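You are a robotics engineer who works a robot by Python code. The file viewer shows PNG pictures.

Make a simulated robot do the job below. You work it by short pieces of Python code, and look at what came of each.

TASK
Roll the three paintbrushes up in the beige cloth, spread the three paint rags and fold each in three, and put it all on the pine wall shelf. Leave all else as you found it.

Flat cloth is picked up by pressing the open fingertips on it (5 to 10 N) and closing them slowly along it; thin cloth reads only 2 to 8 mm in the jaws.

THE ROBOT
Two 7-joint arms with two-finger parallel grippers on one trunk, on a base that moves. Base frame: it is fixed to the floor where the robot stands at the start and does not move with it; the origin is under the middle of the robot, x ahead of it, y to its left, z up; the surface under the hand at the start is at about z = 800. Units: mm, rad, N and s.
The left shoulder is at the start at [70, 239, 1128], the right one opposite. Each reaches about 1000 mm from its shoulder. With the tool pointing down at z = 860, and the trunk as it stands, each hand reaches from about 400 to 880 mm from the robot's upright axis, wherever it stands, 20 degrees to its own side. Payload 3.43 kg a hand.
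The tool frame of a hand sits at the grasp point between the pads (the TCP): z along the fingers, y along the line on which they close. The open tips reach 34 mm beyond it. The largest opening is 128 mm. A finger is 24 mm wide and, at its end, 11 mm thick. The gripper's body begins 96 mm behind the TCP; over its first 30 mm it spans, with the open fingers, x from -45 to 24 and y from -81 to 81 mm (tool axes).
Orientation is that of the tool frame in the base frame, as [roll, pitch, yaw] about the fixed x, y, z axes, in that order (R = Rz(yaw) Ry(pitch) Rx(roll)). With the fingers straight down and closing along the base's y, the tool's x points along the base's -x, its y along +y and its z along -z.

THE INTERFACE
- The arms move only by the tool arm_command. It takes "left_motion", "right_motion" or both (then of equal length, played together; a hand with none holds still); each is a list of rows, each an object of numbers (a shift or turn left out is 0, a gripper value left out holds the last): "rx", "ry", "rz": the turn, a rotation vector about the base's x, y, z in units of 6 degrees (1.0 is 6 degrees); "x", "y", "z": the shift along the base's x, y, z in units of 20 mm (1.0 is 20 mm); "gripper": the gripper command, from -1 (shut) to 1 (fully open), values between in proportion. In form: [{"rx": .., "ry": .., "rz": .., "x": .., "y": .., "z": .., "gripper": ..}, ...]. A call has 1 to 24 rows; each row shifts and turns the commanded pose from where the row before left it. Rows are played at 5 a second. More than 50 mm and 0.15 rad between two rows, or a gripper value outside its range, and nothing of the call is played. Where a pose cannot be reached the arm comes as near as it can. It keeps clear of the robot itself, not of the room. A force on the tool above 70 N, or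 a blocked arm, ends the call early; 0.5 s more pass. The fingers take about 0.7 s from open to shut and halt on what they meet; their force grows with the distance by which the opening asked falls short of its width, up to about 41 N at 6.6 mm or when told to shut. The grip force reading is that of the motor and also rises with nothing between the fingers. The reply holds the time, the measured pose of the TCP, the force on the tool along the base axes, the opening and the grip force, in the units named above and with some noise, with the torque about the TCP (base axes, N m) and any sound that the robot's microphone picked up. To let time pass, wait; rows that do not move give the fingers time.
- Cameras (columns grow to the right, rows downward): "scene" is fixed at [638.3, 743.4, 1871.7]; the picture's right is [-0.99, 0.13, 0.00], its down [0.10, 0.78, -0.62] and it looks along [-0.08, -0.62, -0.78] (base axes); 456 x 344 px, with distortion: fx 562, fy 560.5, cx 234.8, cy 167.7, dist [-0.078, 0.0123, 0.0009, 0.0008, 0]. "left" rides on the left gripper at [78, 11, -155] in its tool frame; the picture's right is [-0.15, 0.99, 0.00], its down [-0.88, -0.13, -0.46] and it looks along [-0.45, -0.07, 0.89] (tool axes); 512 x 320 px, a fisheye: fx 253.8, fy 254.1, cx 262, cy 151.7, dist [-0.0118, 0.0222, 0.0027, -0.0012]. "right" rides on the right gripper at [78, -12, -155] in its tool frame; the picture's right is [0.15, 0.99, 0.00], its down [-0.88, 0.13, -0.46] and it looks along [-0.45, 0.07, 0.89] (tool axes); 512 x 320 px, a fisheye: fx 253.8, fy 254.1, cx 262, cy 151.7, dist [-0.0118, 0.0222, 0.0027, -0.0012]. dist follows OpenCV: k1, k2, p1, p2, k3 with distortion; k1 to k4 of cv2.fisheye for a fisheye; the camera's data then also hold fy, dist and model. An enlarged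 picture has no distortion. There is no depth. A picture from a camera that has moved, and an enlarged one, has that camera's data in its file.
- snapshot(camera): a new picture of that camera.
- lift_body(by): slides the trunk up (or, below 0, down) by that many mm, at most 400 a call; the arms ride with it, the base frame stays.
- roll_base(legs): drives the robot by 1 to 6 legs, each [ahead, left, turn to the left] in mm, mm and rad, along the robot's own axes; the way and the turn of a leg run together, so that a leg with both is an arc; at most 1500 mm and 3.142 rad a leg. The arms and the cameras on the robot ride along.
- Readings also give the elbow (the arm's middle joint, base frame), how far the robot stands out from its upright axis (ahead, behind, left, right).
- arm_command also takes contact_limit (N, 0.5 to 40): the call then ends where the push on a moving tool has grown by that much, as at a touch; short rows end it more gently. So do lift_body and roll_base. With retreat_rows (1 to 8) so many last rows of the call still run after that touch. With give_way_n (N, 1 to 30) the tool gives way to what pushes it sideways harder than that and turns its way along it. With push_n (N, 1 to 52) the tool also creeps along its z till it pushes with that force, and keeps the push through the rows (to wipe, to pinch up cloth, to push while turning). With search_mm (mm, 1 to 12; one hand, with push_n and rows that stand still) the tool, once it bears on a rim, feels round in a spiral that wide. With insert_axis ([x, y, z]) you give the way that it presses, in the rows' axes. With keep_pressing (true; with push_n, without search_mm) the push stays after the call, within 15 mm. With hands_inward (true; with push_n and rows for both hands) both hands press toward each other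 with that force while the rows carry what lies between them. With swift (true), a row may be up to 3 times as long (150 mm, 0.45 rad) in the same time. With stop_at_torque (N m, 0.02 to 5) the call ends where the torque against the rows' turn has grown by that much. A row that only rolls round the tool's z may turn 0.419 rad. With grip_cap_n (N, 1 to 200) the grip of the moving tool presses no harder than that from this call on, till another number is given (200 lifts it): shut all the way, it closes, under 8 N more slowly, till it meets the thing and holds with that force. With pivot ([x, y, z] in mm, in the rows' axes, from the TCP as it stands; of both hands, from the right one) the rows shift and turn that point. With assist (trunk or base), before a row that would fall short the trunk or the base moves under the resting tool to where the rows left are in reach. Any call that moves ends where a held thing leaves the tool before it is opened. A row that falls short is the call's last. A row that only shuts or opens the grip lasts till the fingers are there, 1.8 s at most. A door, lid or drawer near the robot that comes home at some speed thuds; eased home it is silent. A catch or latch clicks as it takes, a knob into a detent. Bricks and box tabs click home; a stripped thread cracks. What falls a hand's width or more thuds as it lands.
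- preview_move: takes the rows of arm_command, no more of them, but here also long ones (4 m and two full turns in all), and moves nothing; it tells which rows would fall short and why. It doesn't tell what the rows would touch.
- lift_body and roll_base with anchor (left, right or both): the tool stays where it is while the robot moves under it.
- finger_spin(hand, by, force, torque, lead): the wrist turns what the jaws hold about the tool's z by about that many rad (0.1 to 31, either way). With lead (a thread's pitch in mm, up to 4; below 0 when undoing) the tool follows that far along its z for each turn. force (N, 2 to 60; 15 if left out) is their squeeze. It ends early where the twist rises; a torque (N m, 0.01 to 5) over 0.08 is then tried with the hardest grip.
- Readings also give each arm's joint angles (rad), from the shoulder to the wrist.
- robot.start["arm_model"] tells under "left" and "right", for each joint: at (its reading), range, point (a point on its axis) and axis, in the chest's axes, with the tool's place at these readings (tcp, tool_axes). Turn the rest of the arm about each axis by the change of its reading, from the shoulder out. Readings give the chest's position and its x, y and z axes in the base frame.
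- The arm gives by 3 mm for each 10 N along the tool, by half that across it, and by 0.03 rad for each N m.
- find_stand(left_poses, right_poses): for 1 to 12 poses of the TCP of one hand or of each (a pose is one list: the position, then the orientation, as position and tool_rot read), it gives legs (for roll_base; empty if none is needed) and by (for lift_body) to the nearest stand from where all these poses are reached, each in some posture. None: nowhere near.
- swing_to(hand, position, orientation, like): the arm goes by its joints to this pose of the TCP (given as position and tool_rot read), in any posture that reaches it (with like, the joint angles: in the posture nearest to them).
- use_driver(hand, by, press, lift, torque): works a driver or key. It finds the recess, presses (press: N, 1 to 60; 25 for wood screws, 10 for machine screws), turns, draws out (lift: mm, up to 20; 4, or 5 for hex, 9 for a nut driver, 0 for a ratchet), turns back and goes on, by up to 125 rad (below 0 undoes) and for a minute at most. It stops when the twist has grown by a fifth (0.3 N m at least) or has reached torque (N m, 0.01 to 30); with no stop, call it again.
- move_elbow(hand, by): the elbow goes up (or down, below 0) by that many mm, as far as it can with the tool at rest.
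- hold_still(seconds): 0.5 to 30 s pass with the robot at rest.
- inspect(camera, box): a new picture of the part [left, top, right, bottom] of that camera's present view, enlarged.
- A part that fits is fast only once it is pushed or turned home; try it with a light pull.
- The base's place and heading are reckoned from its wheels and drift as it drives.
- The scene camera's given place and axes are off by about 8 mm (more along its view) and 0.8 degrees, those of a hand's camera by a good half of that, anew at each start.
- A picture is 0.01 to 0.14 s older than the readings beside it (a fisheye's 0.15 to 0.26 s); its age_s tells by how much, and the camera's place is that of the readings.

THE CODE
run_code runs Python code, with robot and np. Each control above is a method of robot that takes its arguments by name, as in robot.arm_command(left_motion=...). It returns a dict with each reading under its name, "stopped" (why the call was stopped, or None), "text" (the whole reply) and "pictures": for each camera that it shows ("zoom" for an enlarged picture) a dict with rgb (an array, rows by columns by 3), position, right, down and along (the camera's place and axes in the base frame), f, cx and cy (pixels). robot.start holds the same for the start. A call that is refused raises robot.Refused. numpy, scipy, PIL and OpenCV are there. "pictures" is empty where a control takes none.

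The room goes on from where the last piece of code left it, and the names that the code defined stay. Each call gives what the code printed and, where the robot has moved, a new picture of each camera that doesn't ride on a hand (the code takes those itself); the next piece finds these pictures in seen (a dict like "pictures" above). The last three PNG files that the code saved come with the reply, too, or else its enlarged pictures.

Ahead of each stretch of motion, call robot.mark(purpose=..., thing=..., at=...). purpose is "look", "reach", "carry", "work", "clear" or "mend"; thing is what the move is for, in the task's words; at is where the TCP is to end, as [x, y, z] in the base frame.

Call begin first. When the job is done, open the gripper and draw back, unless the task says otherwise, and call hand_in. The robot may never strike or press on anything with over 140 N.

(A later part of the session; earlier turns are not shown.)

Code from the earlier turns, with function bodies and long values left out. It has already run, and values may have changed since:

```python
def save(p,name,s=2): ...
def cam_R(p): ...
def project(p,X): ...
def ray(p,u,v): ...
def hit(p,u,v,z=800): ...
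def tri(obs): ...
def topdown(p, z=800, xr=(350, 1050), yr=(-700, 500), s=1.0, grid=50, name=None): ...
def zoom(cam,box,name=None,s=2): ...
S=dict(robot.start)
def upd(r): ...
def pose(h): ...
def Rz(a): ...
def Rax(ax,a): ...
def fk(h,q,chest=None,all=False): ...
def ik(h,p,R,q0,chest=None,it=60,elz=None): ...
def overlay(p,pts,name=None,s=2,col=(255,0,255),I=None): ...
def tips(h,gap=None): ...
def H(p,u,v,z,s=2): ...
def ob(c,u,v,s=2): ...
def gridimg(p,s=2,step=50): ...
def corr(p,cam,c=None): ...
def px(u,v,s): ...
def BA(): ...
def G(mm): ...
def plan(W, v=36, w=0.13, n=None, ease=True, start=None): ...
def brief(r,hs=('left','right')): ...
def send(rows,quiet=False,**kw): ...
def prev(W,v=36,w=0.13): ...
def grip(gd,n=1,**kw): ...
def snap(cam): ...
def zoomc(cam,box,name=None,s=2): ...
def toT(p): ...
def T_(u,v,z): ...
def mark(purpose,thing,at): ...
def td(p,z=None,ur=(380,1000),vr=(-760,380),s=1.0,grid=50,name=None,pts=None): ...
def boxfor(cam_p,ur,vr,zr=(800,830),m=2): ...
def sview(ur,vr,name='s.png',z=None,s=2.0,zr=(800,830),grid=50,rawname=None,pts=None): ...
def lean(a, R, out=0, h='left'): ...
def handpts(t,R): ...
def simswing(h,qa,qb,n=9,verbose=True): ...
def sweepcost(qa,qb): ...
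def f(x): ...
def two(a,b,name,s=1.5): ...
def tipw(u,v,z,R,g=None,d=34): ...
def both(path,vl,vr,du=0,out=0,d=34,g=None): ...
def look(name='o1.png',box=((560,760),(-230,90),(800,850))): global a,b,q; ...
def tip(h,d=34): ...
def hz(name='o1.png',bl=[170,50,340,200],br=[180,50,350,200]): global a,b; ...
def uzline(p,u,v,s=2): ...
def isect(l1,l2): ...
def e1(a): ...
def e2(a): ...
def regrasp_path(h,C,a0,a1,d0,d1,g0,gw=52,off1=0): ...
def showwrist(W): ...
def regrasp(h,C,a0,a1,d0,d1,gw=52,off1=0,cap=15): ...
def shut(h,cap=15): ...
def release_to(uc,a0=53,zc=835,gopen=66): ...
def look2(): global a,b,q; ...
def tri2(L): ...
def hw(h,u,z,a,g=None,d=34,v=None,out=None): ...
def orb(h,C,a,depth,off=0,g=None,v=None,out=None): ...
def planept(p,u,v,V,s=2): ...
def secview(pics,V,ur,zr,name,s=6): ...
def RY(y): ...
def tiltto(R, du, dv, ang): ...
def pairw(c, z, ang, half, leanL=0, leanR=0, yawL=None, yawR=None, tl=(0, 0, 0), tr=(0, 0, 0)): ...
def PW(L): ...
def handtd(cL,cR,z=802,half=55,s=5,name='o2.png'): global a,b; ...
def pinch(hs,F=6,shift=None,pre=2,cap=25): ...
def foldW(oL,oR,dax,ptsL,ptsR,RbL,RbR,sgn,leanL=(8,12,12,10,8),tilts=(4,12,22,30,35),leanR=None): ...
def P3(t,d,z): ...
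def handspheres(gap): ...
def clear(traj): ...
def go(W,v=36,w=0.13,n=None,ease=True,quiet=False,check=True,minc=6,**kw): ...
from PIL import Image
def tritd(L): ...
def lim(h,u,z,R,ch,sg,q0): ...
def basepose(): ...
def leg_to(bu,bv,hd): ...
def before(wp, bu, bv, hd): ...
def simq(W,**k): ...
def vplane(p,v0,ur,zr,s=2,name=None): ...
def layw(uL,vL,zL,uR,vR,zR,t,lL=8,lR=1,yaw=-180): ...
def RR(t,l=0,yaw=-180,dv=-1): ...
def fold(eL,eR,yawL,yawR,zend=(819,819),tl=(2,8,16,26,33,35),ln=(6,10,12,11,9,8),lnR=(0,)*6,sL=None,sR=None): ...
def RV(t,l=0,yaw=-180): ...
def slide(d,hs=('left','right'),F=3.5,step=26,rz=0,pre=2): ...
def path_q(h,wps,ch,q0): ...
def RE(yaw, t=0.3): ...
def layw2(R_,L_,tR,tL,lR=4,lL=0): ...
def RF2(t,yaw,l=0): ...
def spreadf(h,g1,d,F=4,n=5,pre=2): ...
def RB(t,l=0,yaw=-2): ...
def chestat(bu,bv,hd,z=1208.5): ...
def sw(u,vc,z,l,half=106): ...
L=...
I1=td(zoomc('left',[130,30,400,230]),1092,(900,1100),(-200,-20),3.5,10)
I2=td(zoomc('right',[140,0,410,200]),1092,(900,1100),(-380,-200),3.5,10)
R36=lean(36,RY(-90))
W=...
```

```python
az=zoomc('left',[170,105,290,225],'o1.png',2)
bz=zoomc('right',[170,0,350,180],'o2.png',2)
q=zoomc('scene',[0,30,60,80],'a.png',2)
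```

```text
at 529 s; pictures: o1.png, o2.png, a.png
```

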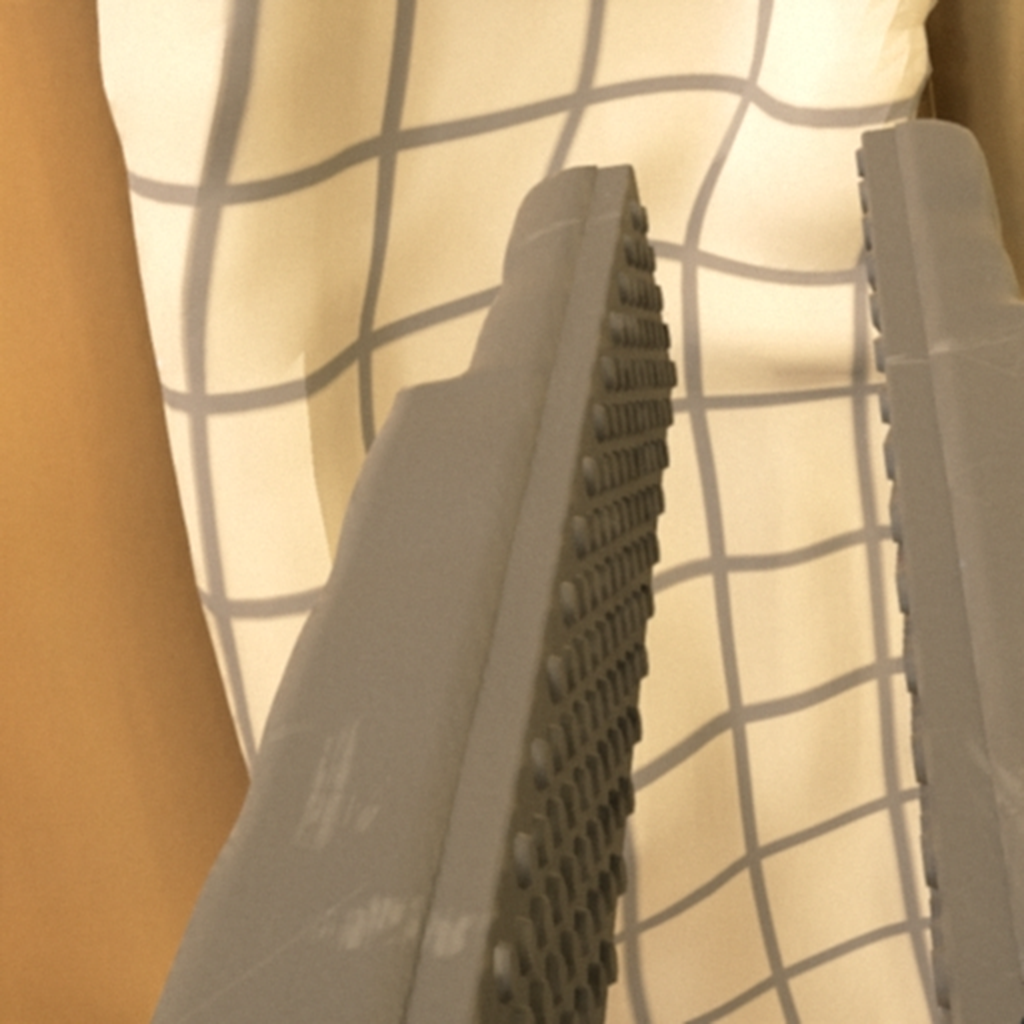

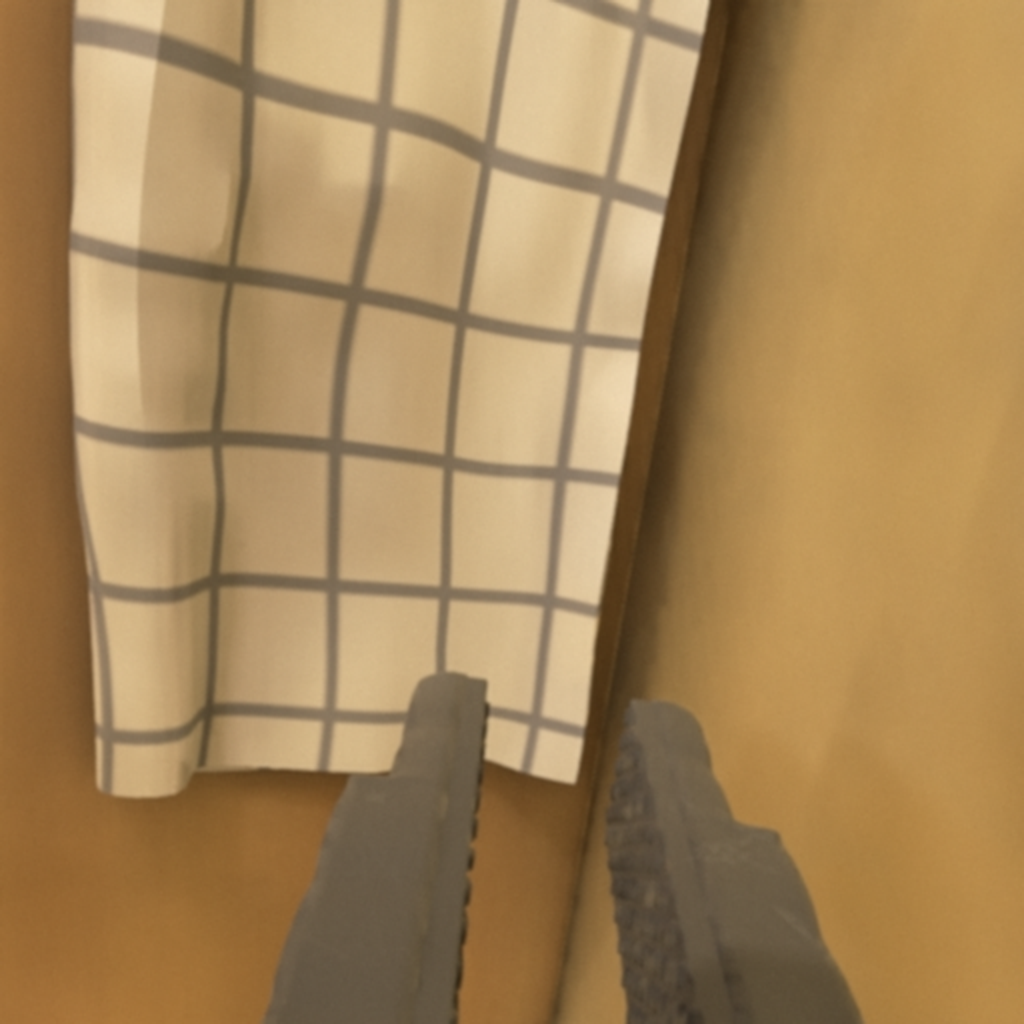

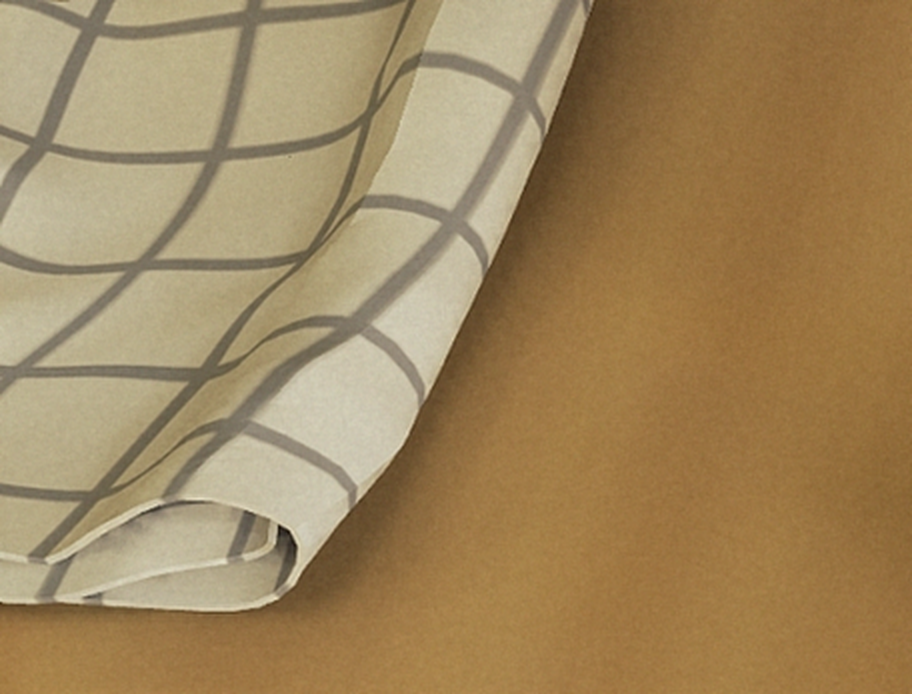

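```python
B=(105,45,0); SH_Z1=1092
mark('reach','yellow paint rag',T_(690,292,870))
r=upd(robot.roll_base(legs=[leg_to(*B)])); print(r['stopped'],S['robot x, y, heading'],tip('left'),tip('right'))
a=snap('left'); save(a,'b.png',2)
tl_,tr_=tip('left'),tip('right')
W={'left':[tipw(850,tl_[1]+25,1200,lean(22,RY(-92)),24),tipw(715,225,1150,lean(12,RY(-120)),30),tipw(672,275,1010,lean(8,RY(-160)),36),tipw(680,294,890,lean(6,RY(-180)),36),tipw(691,296,838,lean(5,RY(-180)),36)],
   'right':[tipw(850,tr_[1]+10,1200,lean(22,RY(-92)),24),tipw(620,30,1150,lean(8,RY(-120)),30),tipw(480,180,1010,lean(2,RY(-160)),36),tipw(474,280,890,RY(-180),36),tipw(483,291,838,RY(-180),36)]}
simq(W)
```

```text
None [106.3, 34.7, -0.116] [ 985.91  160.03 1189.77] [1014.52  -46.76 1189.49]
{'hands': (27, 22), 'shelf': (41, 26), 'table': (163, 26), 'wall': (585, 0)} 26 {'left': {'err': np.float64(0.0), 'elv': (np.float64(355.0), np.float64(579.0)), 'elzmin': np.float64(1248.0), 'q': [1.43, 0.76, -1.92, 1.81, 1.26, -1.12, -1.98]}, 'right': {'err': np.float64(0.0), 'elv': (np.float64(-334.0), np.float64(-23.0)), 'elzmin': np.float64(1206.0), 'q': [1.34, -0.34, -1.92, 1.5, -1.78, 1.29, 1.91]}}
at 531 s; pictures: scene, b.png
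```

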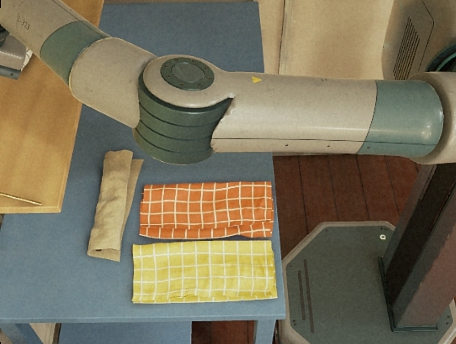

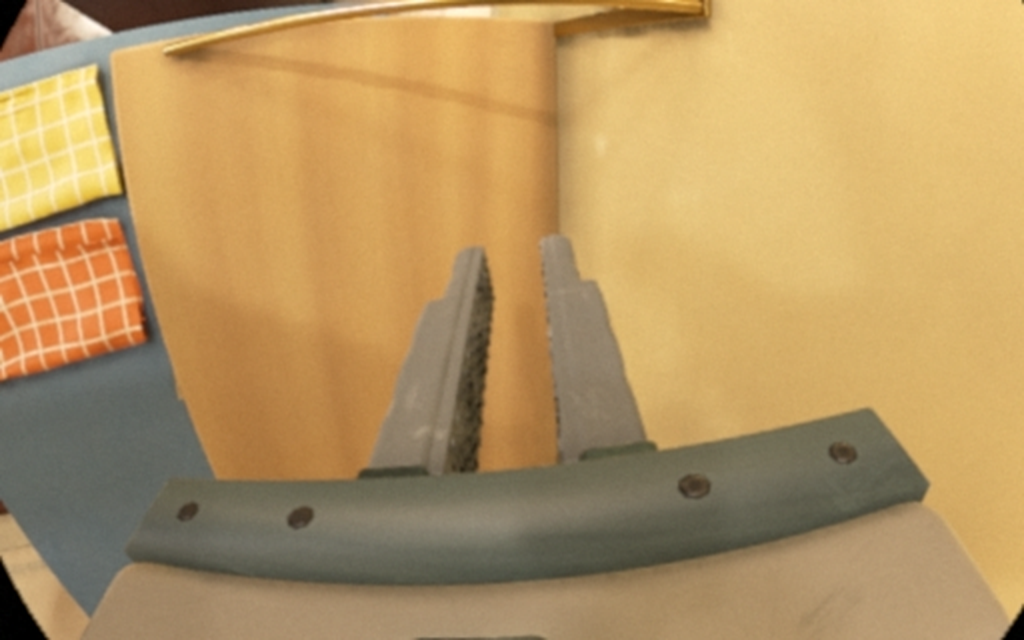

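```python
print(toT(a['position']))
def hitv(p,u,v,v0,s=2):
    d=ray(p,(u+.5)/s-.5,(v+.5)/s-.5); o=toT(p['position']); d=toT(d); return o+d*(v0-o[1])/d[1]
def hitu(p,u,v,u0,s=2):
    d=ray(p,(u+.5)/s-.5,(v+.5)/s-.5); o=toT(p['position']); d=toT(d); return o+d*(u0-o[0])/d[0]
print('anchor',toT(H(a,166,51,1090)),'corner',toT(H(a,112,52,1090)),'wall corner',toT(H(a,555,25,1090)),toT(H(a,557,130,1090)))
for uv in ((300,20),(450,5),(600,3),(705,8)): print(hitv(a,*uv,263).round())
print(hitu(a,705,8,1072).round())
```

```text
[ 894.02  225.68 1359.01]
anchor [ 851.58  269.08 1090.  ] corner [ 823.81  273.87 1090.  ] wall corner [1069.83  272.81 1090.  ] [1070.3   205.94 1090.  ]
[ 913.  263. 1158.]
[ 966.  263. 1179.]
[1014.  263. 1205.]
[1045.  263. 1230.]
[1072.  270. 1207.]
at 531 s; pictures: none, as the robot has not moved
```

```python
W['left'][3]=tipw(686,294,885,lean(5,RY(-180)),36); W['left'][4]=tipw(692,296,838,lean(4,RY(-180)),36)
go(W,v=36,w=0.13)
print(tip('left'),tip('right'))
handtd((700,295),(485,290),z=805,half=55,s=5)
```

```text
clearance {'hands': (30, 21), 'shelf': (36, 25), 'table': (163, 26), 'wall': (585, 0)}
t 538.8 stopped: None
  left uvz [689.1 297.7 871.7] zaxisT [ 0.07 -0.   -1.  ] F [-0.1, -0.1, 0.7] gap 35.9 0.1 q [1.42, 0.76, -1.91, 1.81, 1.28, -1.14, -2.0] elb [ 502.  558. 1248.]
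  right uvz [482.5 292.8 872.2] zaxisT [-0. -0. -1.] F [0.8, 1.3, 0.9] gap 36.1 0.1 q [1.35, -0.34, -1.92, 1.51, -1.78, 1.29, 1.92] elb [ 557.  -23. 1209.]
   left joints allow a turn about the tool's z of: [1.047, -5.236] | right joints allow a turn about the tool's z of: [1.222, -4.887]
[691.5  297.57 837.78] [482.4 292.7 838.2]
at 539 s; pictures: scene, o2.png
```

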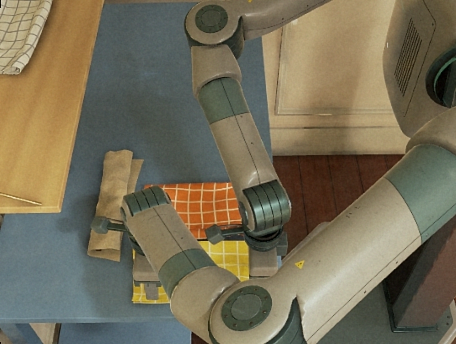

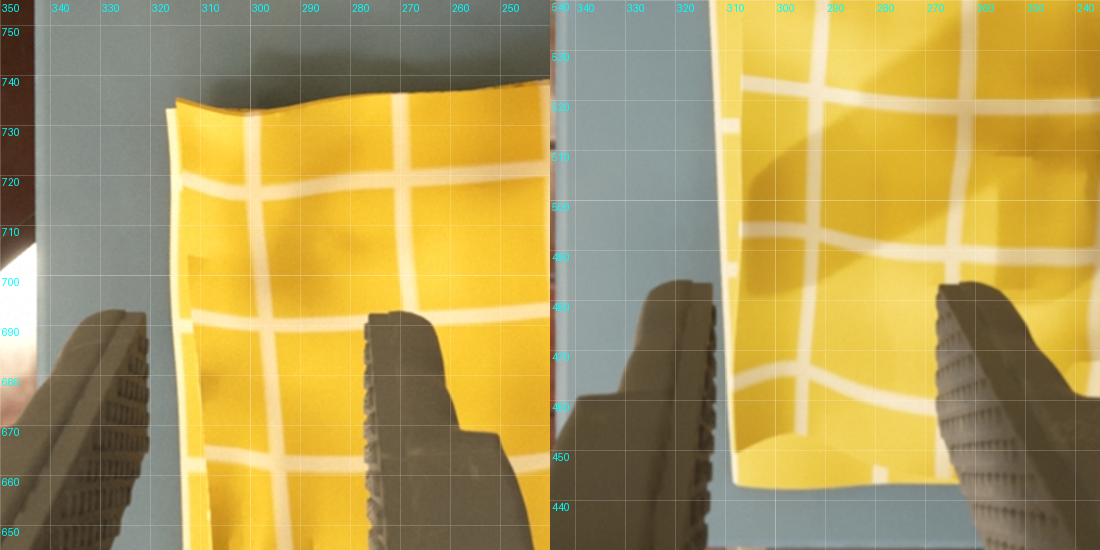

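```python
RLp=RV(2,4,-179); RRp=RV(2,0,-178)
W={'left':[tipw(692,298,822,RLp,39),tipw(692,298,805.5,RLp,39)],'right':[tipw(484,292.5,822,RRp,39),tipw(484,292.5,804.5,RRp,39)]}
go(W,v=14,quiet=True)
hz('o2.png')
r=pinch(['left','right'],F=7,pre=3)
print(tip('left'),tip('right'))
hz(bl=[130,30,400,230],br=[140,0,410,200])
```

```text
t 548.4 stopped: None
  left uvz [690.5 298.7 837. ] zaxisT [ 0.07 -0.03 -1.  ] F [-1.4, 1.0, 8.0] gap 5.5 30.6 q [1.35, 0.75, -1.9, 1.74, 1.26, -1.07, -2.02] elb [ 500.  555. 1225.]
  right uvz [483.9 293.6 836.3] zaxisT [ 0.   -0.04 -1.  ] F [0.9, 1.3, 6.4] gap 2.1 25.1 q [1.29, -0.37, -1.97, 1.42, -1.79, 1.28, 1.84] elb [ 546.  -11. 1188.]
   left joints allow a turn about the tool's z of: [1.047, -5.236] | right joints allow a turn about the tool's z of: [1.222, -4.712]
[692.79 297.53 803.09] [483.93 292.24 802.33]
at 548 s; pictures: scene, o2.png, o1.png
```

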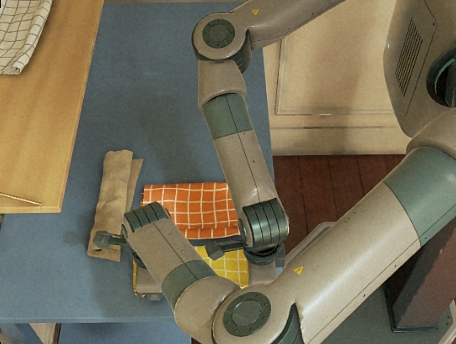

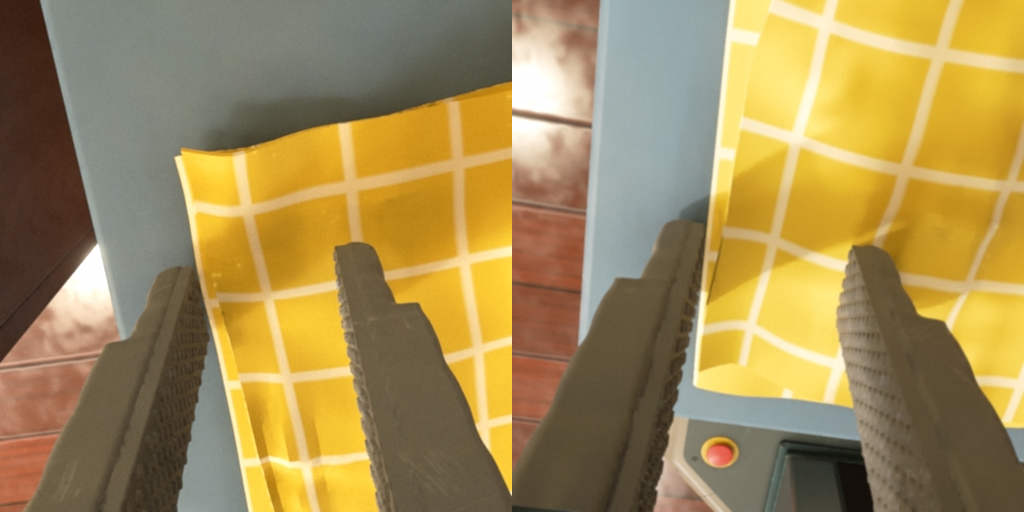

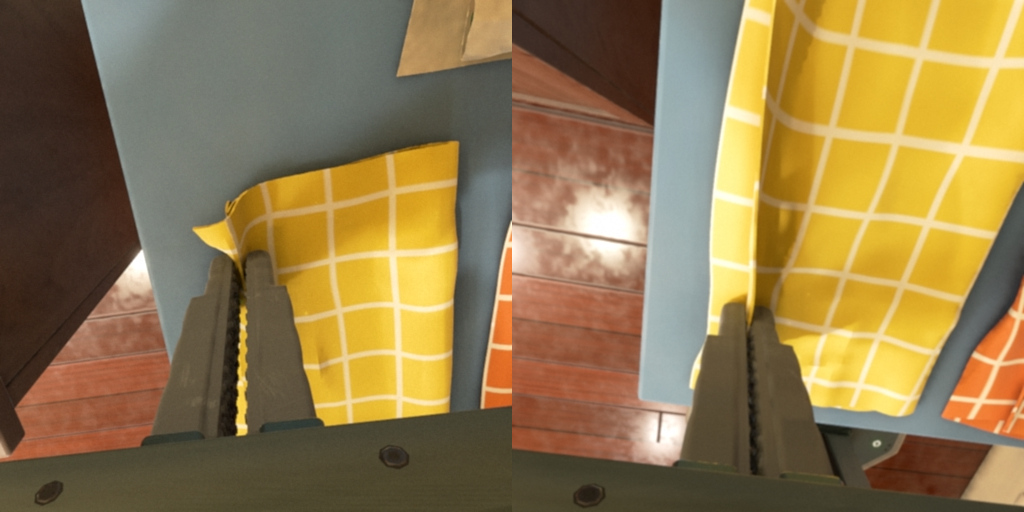

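```python
RRp=RV(1.2,2,-178)
W={'right':[tipw(484,292,806,RRp,12),tipw(484,291,818,RRp,44)]}
mark('mend','yellow paint rag',W['right'][-1][0])
go(W,n=3,quiet=True,grip_cap_n=200)
print(tip('right'))
bz=zoomc('right',[190,50,350,210],'o1.png',1); td(bz,805,(430,540),(235,345),6,10,'o2.png');
```

```text
[483.56 290.56 815.33]
at 549 s; pictures: scene, o1.png, o2.png
```

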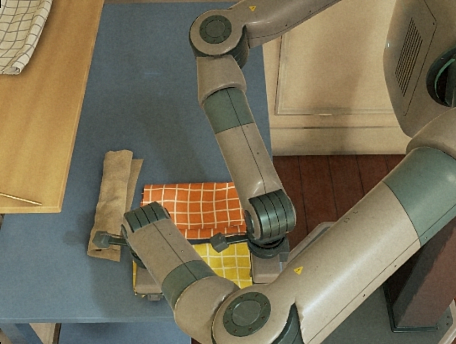

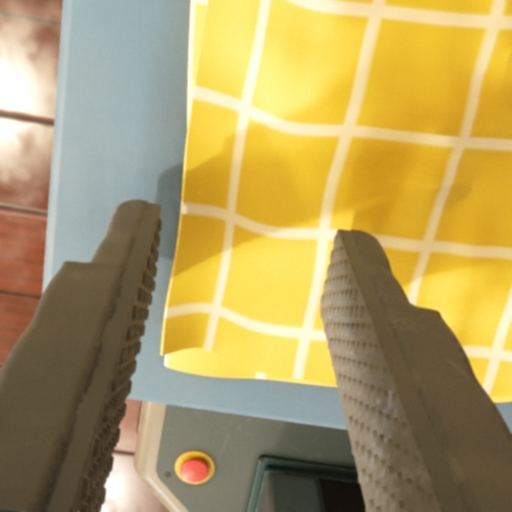

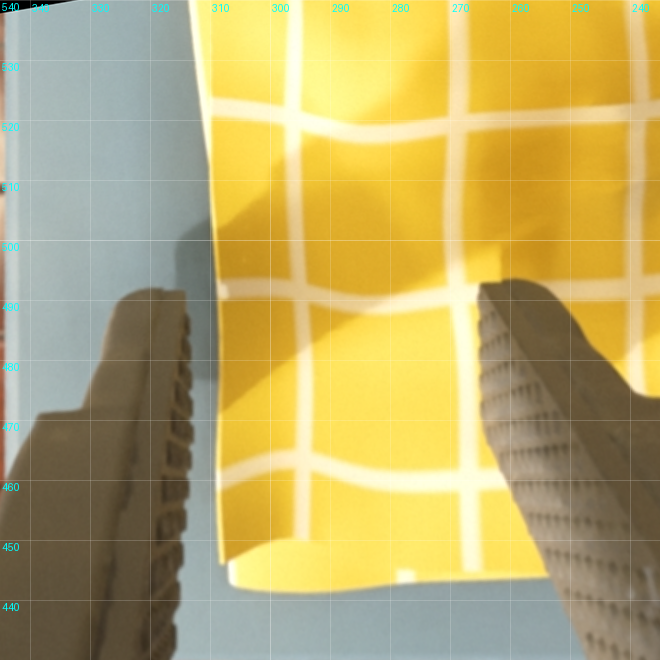

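```python
RRp=RV(0,1,-179)
go({'right':[tipw(484,281,814,RRp,42),tipw(484,280,805.5,RRp,42)]},n=3,quiet=True)
r=pinch(['right'],F=8,pre=3)
print(tip('left'),tip('right'))
hz(bl=[130,30,400,230],br=[140,0,410,200])
```

```text
t 554.7 stopped: None
  right uvz [484.  280.6 837.7] zaxisT [ 0.01 -0.   -1.  ] F [1.6, 0.7, 8.3] gap 5.2 25.8 q [1.27, -0.31, -1.95, 1.5, -1.86, 1.29, 1.89] elb [ 553.  -33. 1180.]
   right joints allow a turn about the tool's z of: [1.396, -4.887]
[692.73 297.36 803.09] [484.52 280.51 803.7 ]
at 555 s; pictures: scene, o1.png
```

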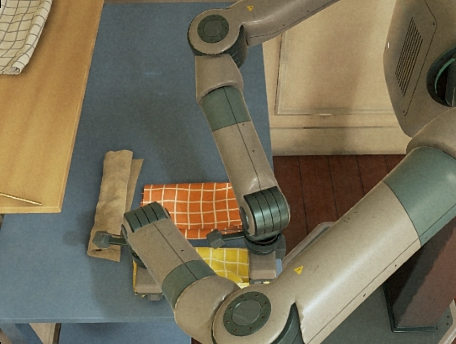

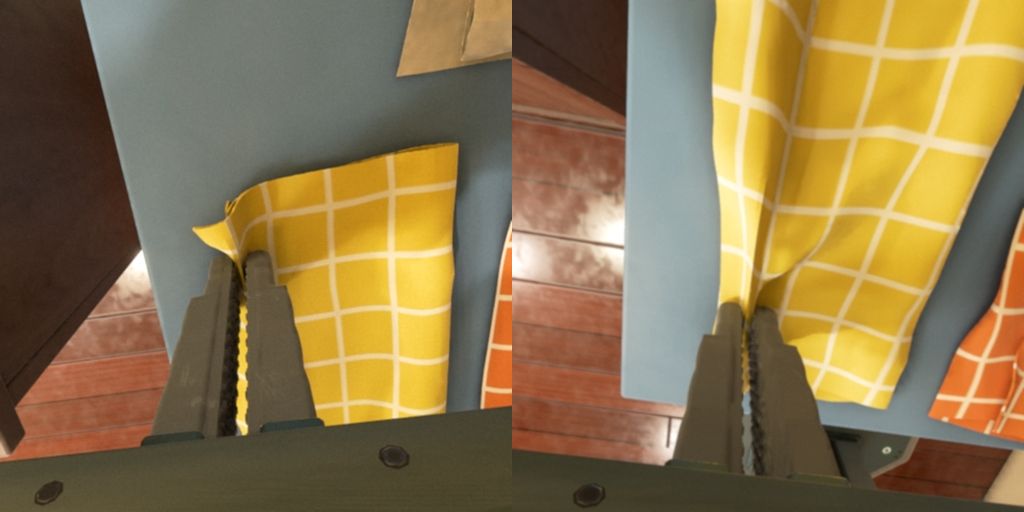

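```python
L=[pairw((586,280),850,-85.3,104.5,leanL=5,leanR=2,yawL=-179,yawR=-179),pairw((578,258),920,-84,104.5,leanL=5,leanR=3),pairw((578,245),965,-78,104.5,leanL=5,leanR=3)]
mark('carry','yellow paint rag',T_(955,93,1128))
go(PW(L),v=18)
hz(bl=[130,30,400,230],br=[140,0,410,200])
q=zoomc('scene',[110,170,300,313],'a.png')
```

```text
clearance {'hands': (40, 4), 'shelf': (38, 4), 'table': (126, 0), 'wall': (846, 12)}
t 557.7 stopped: None
  left uvz [676.8 267.2 996.5] zaxisT [ 0.09  0.   -1.  ] F [-1.4, 0.6, -0.2] gap 5.5 24.1 q [1.59, 0.78, -1.8, 1.98, 1.4, -1.33, -1.69] elb [ 505.  561. 1306.]
  right uvz [474.7 222.9 996.2] zaxisT [ 0.05  0.   -1.  ] F [0.7, 0.8, 0.8] gap 5.2 25.2 q [1.54, -0.18, -1.75, 1.89, -1.7, 1.44, 1.88] elb [ 591.  -85. 1290.]
   left joints allow a turn about the tool's z of: [1.222, -4.712] | right joints allow a turn about the tool's z of: [1.222, -4.887]
at 558 s; pictures: scene, o1.png, a.png
```

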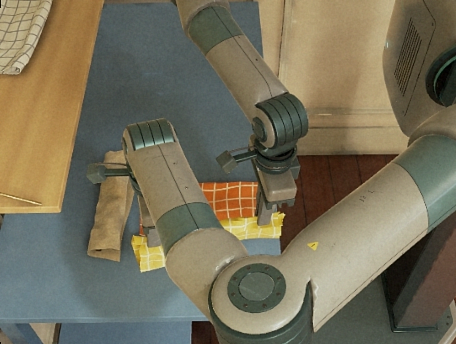

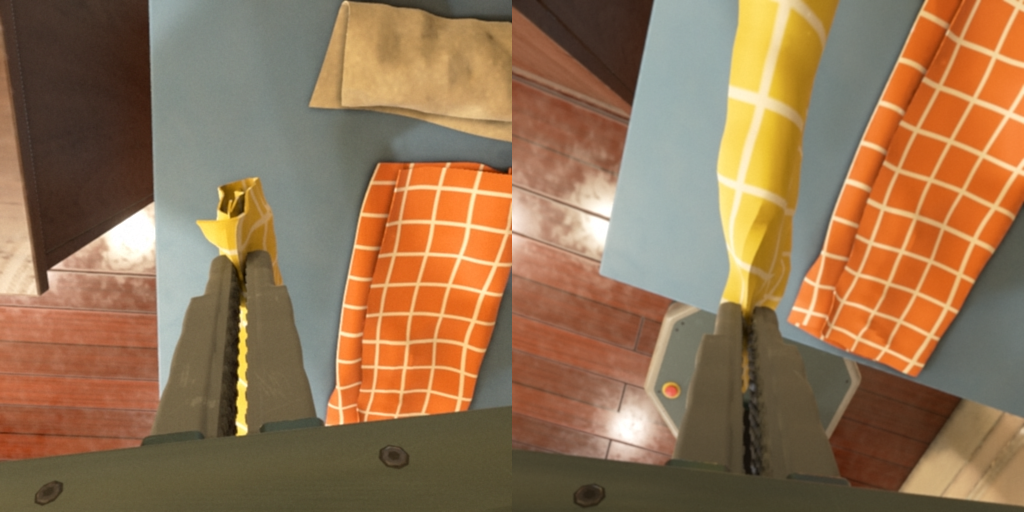

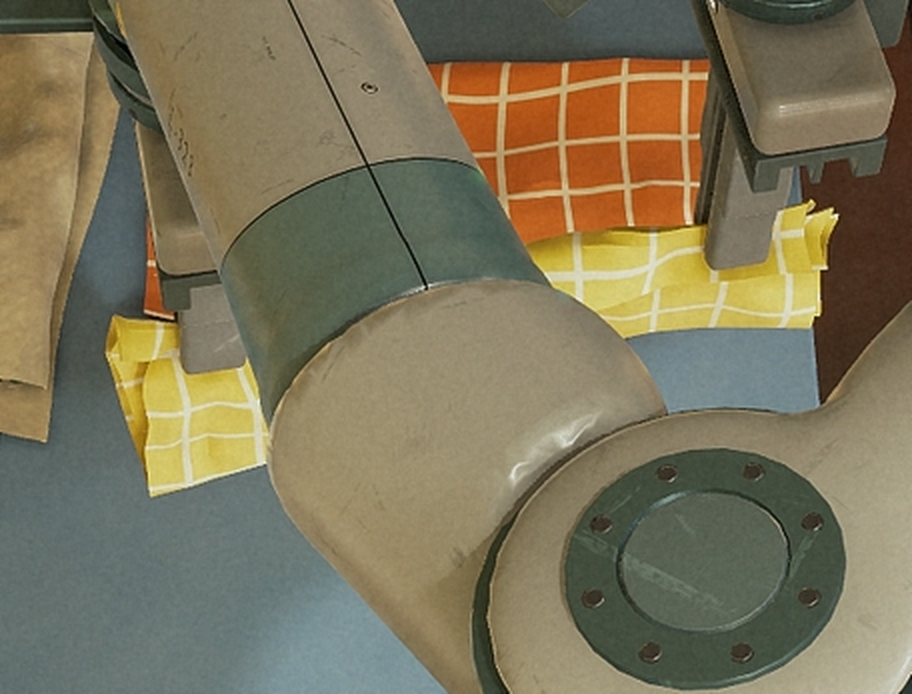

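```python
def sw2(uL,uR,zL,zR,lL,lR,vL=203,vR=-6): return (tipw(uL,vL,zL,lean(lL,RY(-90))),tipw(uR,vR,zR,lean(lR,RY(-90))))
L=[pairw((600,205),1080,-55,104.5,leanL=7,leanR=6),pairw((690,140),1195,-20,104.5,leanL=12,leanR=12),sw2(830,830,1245,1240,20,20,200,-9),sw2(980,980,1232,1224,33,35),sw2(1032,1034,1200,1190,37,39)]
W=PW(L); simq(W)
go(W,v=32,w=0.11)
print(tip('left'),tip('right'))
hz(bl=[130,30,400,230],br=[140,0,410,200])
```

```text
{'hands': (41, 1), 'shelf': (78, 0), 'table': (286, 0), 'wall': (643, 17)} 23 {'left': {'err': np.float64(0.0), 'elv': (np.float64(387.0), np.float64(567.0)), 'elzmin': np.float64(1304.0), 'q': [1.77, 0.31, -1.68, 0.99, 1.33, -1.15, -0.82]}, 'right': {'err': np.float64(0.0), 'elv': (np.float64(-311.0), np.float64(-85.0)), 'elzmin': np.float64(1289.0), 'q': [1.71, 0.13, -1.59, 0.9, -1.95, 1.18, -0.72]}}
clearance {'hands': (41, 1), 'shelf': (78, 0), 'table': (286, 0), 'wall': (643, 18)}
t 566.0 stopped: None
  left uvz [1011.3  202.5 1226.2] zaxisT [ 0.6 -0.  -0.8] F [-2.4, -1.8, -0.3] gap 5.2 23.4 q [1.78, 0.33, -1.67, 1.03, 1.32, -1.16, -0.8] elb [ 585.  392. 1389.]
  right uvz [1012.7   -6.4 1216.3] zaxisT [ 0.63  0.   -0.78] F [-0.8, 3.3, 0.3] gap 4.9 24.6 q [1.72, 0.14, -1.59, 0.94, -1.96, 1.19, -0.7] elb [ 600. -224. 1371.]
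   left joints allow a turn about the tool's z of: [2.094, -3.84] | right joints allow a turn about the tool's z of: [4.014, -2.269]
[1031.52  202.48 1198.9 ] [1034.04   -6.35 1189.81]
at 566 s; pictures: scene, o1.png
```

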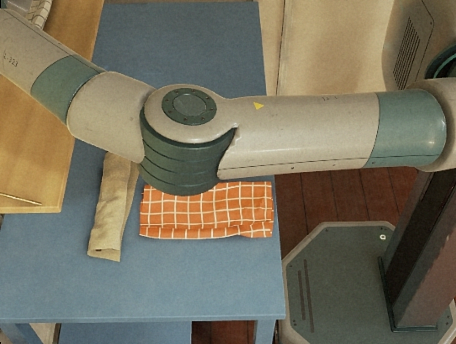

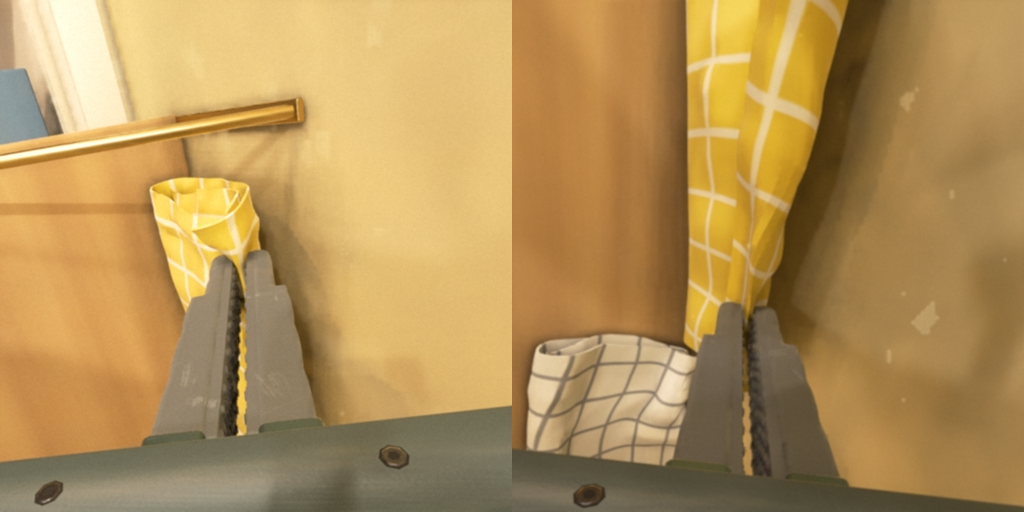

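```python
L=[sw2(1030,1033,1172,1164,36,38,204,-5),sw2(1002,1009,1135,1130,29,32,204,-5),sw2(976,986,1112,1110,20,23,204,-5),sw2(967,978,1101,1101,14,18,204,-5)]
W=PW(L); simq(W)
go(W,v=15,w=0.08)
print(tip('left'),tip('right'))
hz(bl=[130,30,400,230],br=[140,0,410,200])
I1=td(zoomc('left',[130,30,450,230]),1094,(900,1100),(110,290),3.5,10); I2=td(zoomc('right',[140,0,450,200]),1094,(900,1100),(-80,100),3.5,10)
Image.fromarray(np.hstack([np.array(I1),np.array(I2)])).save('o2.png')
```

```text
{'hands': (49, 1), 'shelf': (108, 4), 'table': (399, 4), 'wall': (645, 0)} 6 {'left': {'err': np.float64(0.0), 'elv': (np.float64(357.0), np.float64(393.0)), 'elzmin': np.float64(1349.0), 'q': [1.68, 0.24, -1.65, 0.81, 1.55, -1.39, -0.99]}, 'right': {'err': np.float64(0.0), 'elv': (np.float64(-220.0), np.float64(-181.0)), 'elzmin': np.float64(1336.0), 'q': [1.64, 0.05, -1.55, 0.7, -1.74, 1.38, -0.91]}}
clearance {'hands': (49, 1), 'shelf': (108, 7), 'table': (400, 6), 'wall': (645, 0)}
t 568.6 stopped: None
  left uvz [ 958.5  204.1 1134.7] zaxisT [ 0.25 -0.   -0.97] F [-1.2, -1.3, 2.4] gap 4.9 23.7 q [1.69, 0.27, -1.65, 0.87, 1.54, -1.39, -0.96] elb [ 596.  366. 1353.]
  right uvz [ 967.5   -5.  1133.4] zaxisT [ 0.31  0.01 -0.95] F [0.5, 3.2, 1.1] gap 4.9 24.2 q [1.64, 0.07, -1.55, 0.74, -1.74, 1.39, -0.88] elb [ 604. -191. 1338.]
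   left joints allow a turn about the tool's z of: [1.92, -4.014] | right joints allow a turn about the tool's z of: [3.84, -2.094]
[ 967.04  204.05 1101.78] [ 978.04   -4.83 1101.08]
at 569 s; pictures: scene, o1.png, o2.png
```

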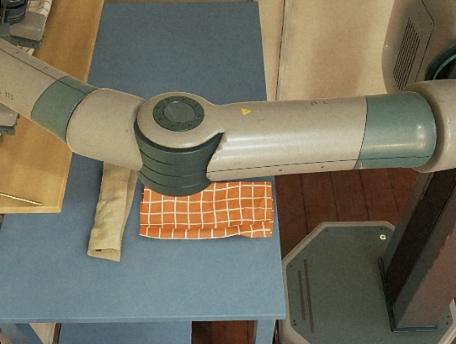

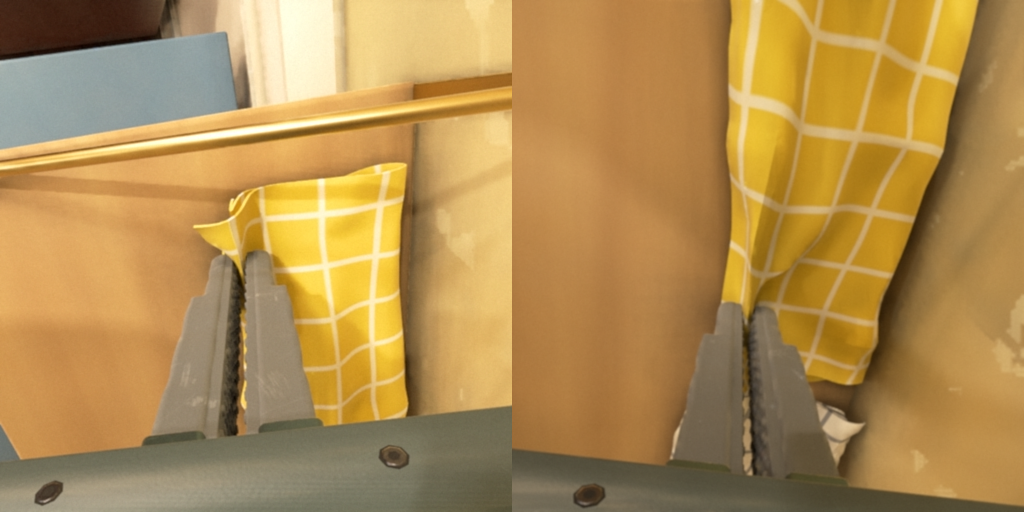

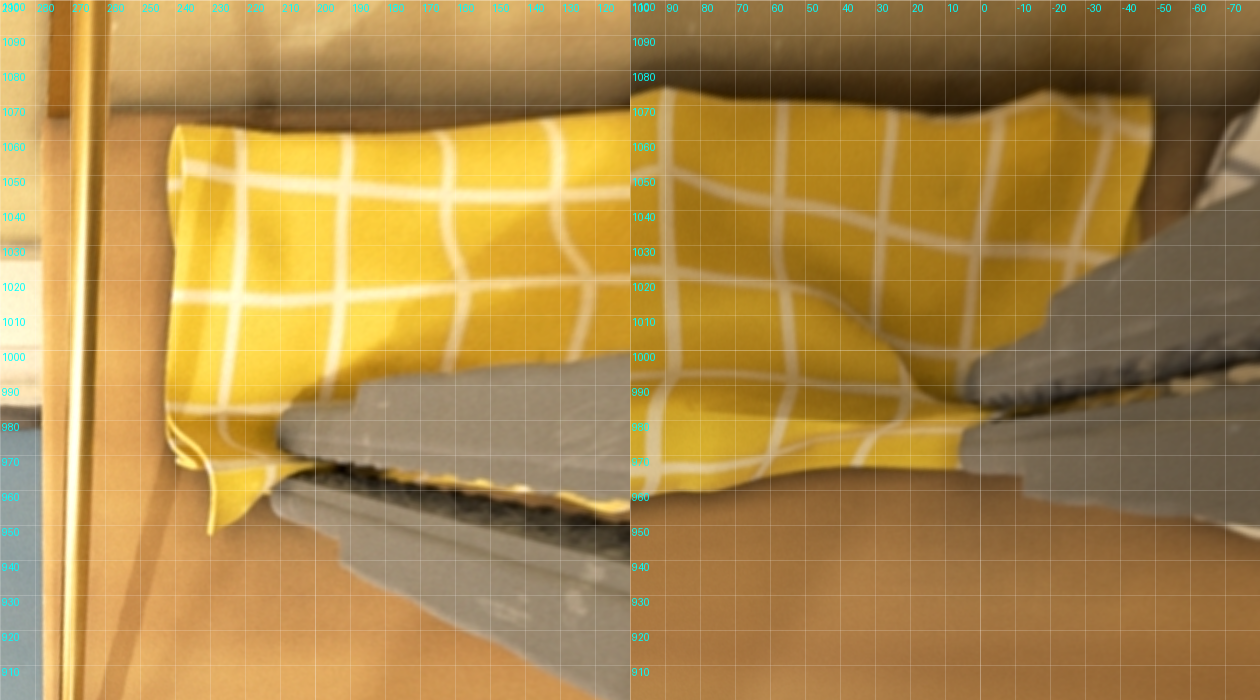

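```python
def sw3(uL,uR,zL,zR,lL,lR,g,vL=204,vR=-5): return (tipw(uL,vL,zL,lean(lL,RY(-90)),g),tipw(uR,vR,zR,lean(lR,RY(-90)),g))
L=[sw3(962,970,1099,1099,11,15,0),sw3(952,958,1099,1099.5,8,12,26),sw3(930,934,1097,1097.5,4,7,26),sw3(915,920,1150,1150,8,10,26)]
W=PW(L); simq(W)
mark('clear','yellow paint rag',W['left'][-1][0])
go(W,v=10,w=0.08,grip_cap_n=200)
print(tip('left'),tip('right'))
hz(bl=[170,30,440,230],br=[180,0,450,200])
I1=td(zoomc('left',[170,30,490,230]),1096,(900,1100),(110,290),3.5,10); I2=td(zoomc('right',[180,0,490,200]),1096,(900,1100),(-80,100),3.5,10)
Image.fromarray(np.hstack([np.array(I1),np.array(I2)])).save('o2.png')
```

```text
{'hands': (50, 1), 'shelf': (109, 0), 'table': (401, 0), 'wall': (645, 0)} 5 {'left': {'err': np.float64(0.0), 'elv': (np.float64(338.0), np.float64(381.0)), 'elzmin': np.float64(1347.0), 'q': [1.75, 0.3, -1.63, 0.94, 1.63, -1.56, -0.93]}, 'right': {'err': np.float64(0.0), 'elv': (np.float64(-203.0), np.float64(-168.0)), 'elzmin': np.float64(1335.0), 'q': [1.7, 0.1, -1.51, 0.82, -1.64, 1.58, -0.85]}}
clearance {'hands': (50, 1), 'shelf': (109, 0), 'table': (401, 0), 'wall': (645, 0)}
t 572.2 stopped: None
  left uvz [ 910.7  204.5 1183.4] zaxisT [ 0.14  0.   -0.99] F [-0.7, 0.5, 0.0] gap 25.5 0.0 q [1.75, 0.31, -1.62, 0.97, 1.62, -1.57, -0.91] elb [ 588.  384. 1382.]
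  right uvz [ 913.7   -5.3 1183.3] zaxisT [ 0.17 -0.01 -0.99] F [-0.1, 1.3, 0.6] gap 25.5 0.0 q [1.71, 0.11, -1.51, 0.86, -1.64, 1.59, -0.82] elb [ 601. -209. 1369.]
   left joints allow a turn about the tool's z of: [1.92, -3.84] | right joints allow a turn about the tool's z of: [3.84, -2.094]
[ 915.36  204.61 1149.72] [ 919.52   -5.54 1149.81]
at 572 s; pictures: scene, o1.png, o2.png
```

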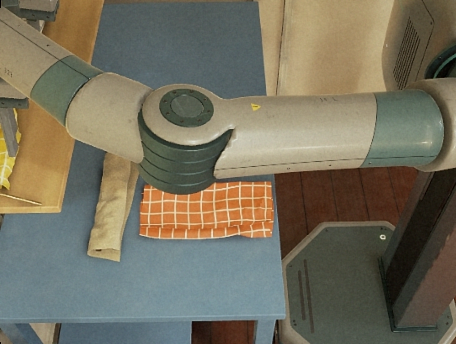

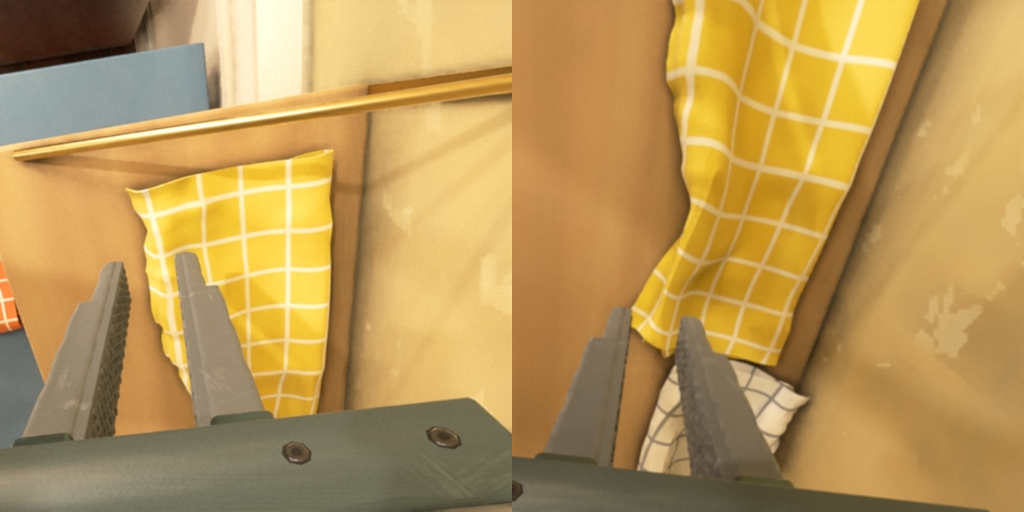

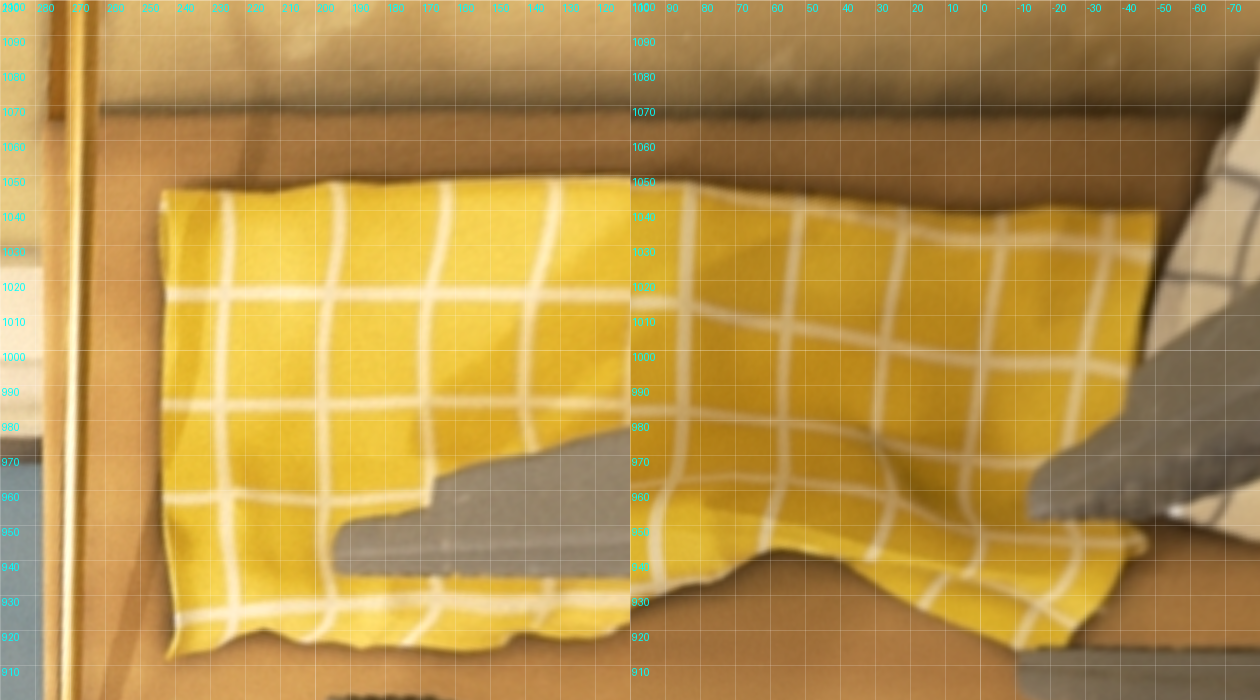

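```python
R12=lean(13,RY(-90))
W={'right':[tipw(940,25,1142,R12,8),tipw(957,50,1132,R12,0),tipw(957,52,1097,R12,0)],
   'left':[tipw(880,215,1170,lean(10,RY(-90)),30),tipw(820,235,1185,lean(10,RY(-92)),36),tipw(770,240,1185,lean(10,RY(-96)),40)]}
mark('work','yellow paint rag',W['right'][-1][0])
go(W,v=18,grip_cap_n=15)
hz('o1.png',bl=[170,30,440,230],br=[180,0,450,200])
W={'right':[tipw(955,48,1122,R12,0),tipw(944,-12,1128,R12,0),tipw(942,-18,1096.5,R12,0)]}
go(W,v=16)
W={'right':[tipw(938,-18,1135,R12,4),tipw(880,-10,1185,lean(12,RY(-92)),30)]}
mark('clear','yellow paint rag',W['right'][-1][0])
go(W,v=26,grip_cap_n=200,quiet=True)
bz=zoomc('right',[200,0,490,220],'o2.png',2)
td(bz,1096,(890,1100),(-100,130),4,10,'s.png');
```

```text
clearance {'hands': (24, 5), 'shelf': (114, 11), 'table': (406, 11), 'wall': (648, 0)}
t 575.8 stopped: None
  right uvz [ 949.6   51.9 1130.4] zaxisT [ 0.22 -0.   -0.97] F [1.1, 2.1, 2.6] gap 0.0 15.4 q [1.64, -0.1, -1.54, 0.52, -1.69, 1.46, -0.95] elb [ 598. -119. 1339.]
  left uvz [ 763.6  240.3 1218.5] zaxisT [ 0.18 -0.   -0.98] F [-0.4, 0.1, 0.8] gap 39.5 0.0 q [1.86, 0.64, -1.6, 1.7, 1.66, -1.59, -0.62] elb [ 524.  515. 1410.]
   left joints allow a turn about the tool's z of: [2.269, -3.665] | right joints allow a turn about the tool's z of: [4.014, -1.92]
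clearance {'hands': (82, 2), 'shelf': (114, 9), 'table': (405, 9), 'wall': (634, 8)}
t 579.0 stopped: None
  right uvz [ 934.1  -18.2 1129.6] zaxisT [ 0.22 -0.   -0.97] F [0.1, 1.5, 1.4] gap 0.0 15.4 q [1.64, 0.14, -1.54, 0.87, -1.7, 1.47, -0.83] elb [ 604. -221. 1339.]
   right joints allow a turn about the tool's z of: [3.84, -2.094]
at 581 s; pictures: scene, o1.png, o2.png, s.png
```

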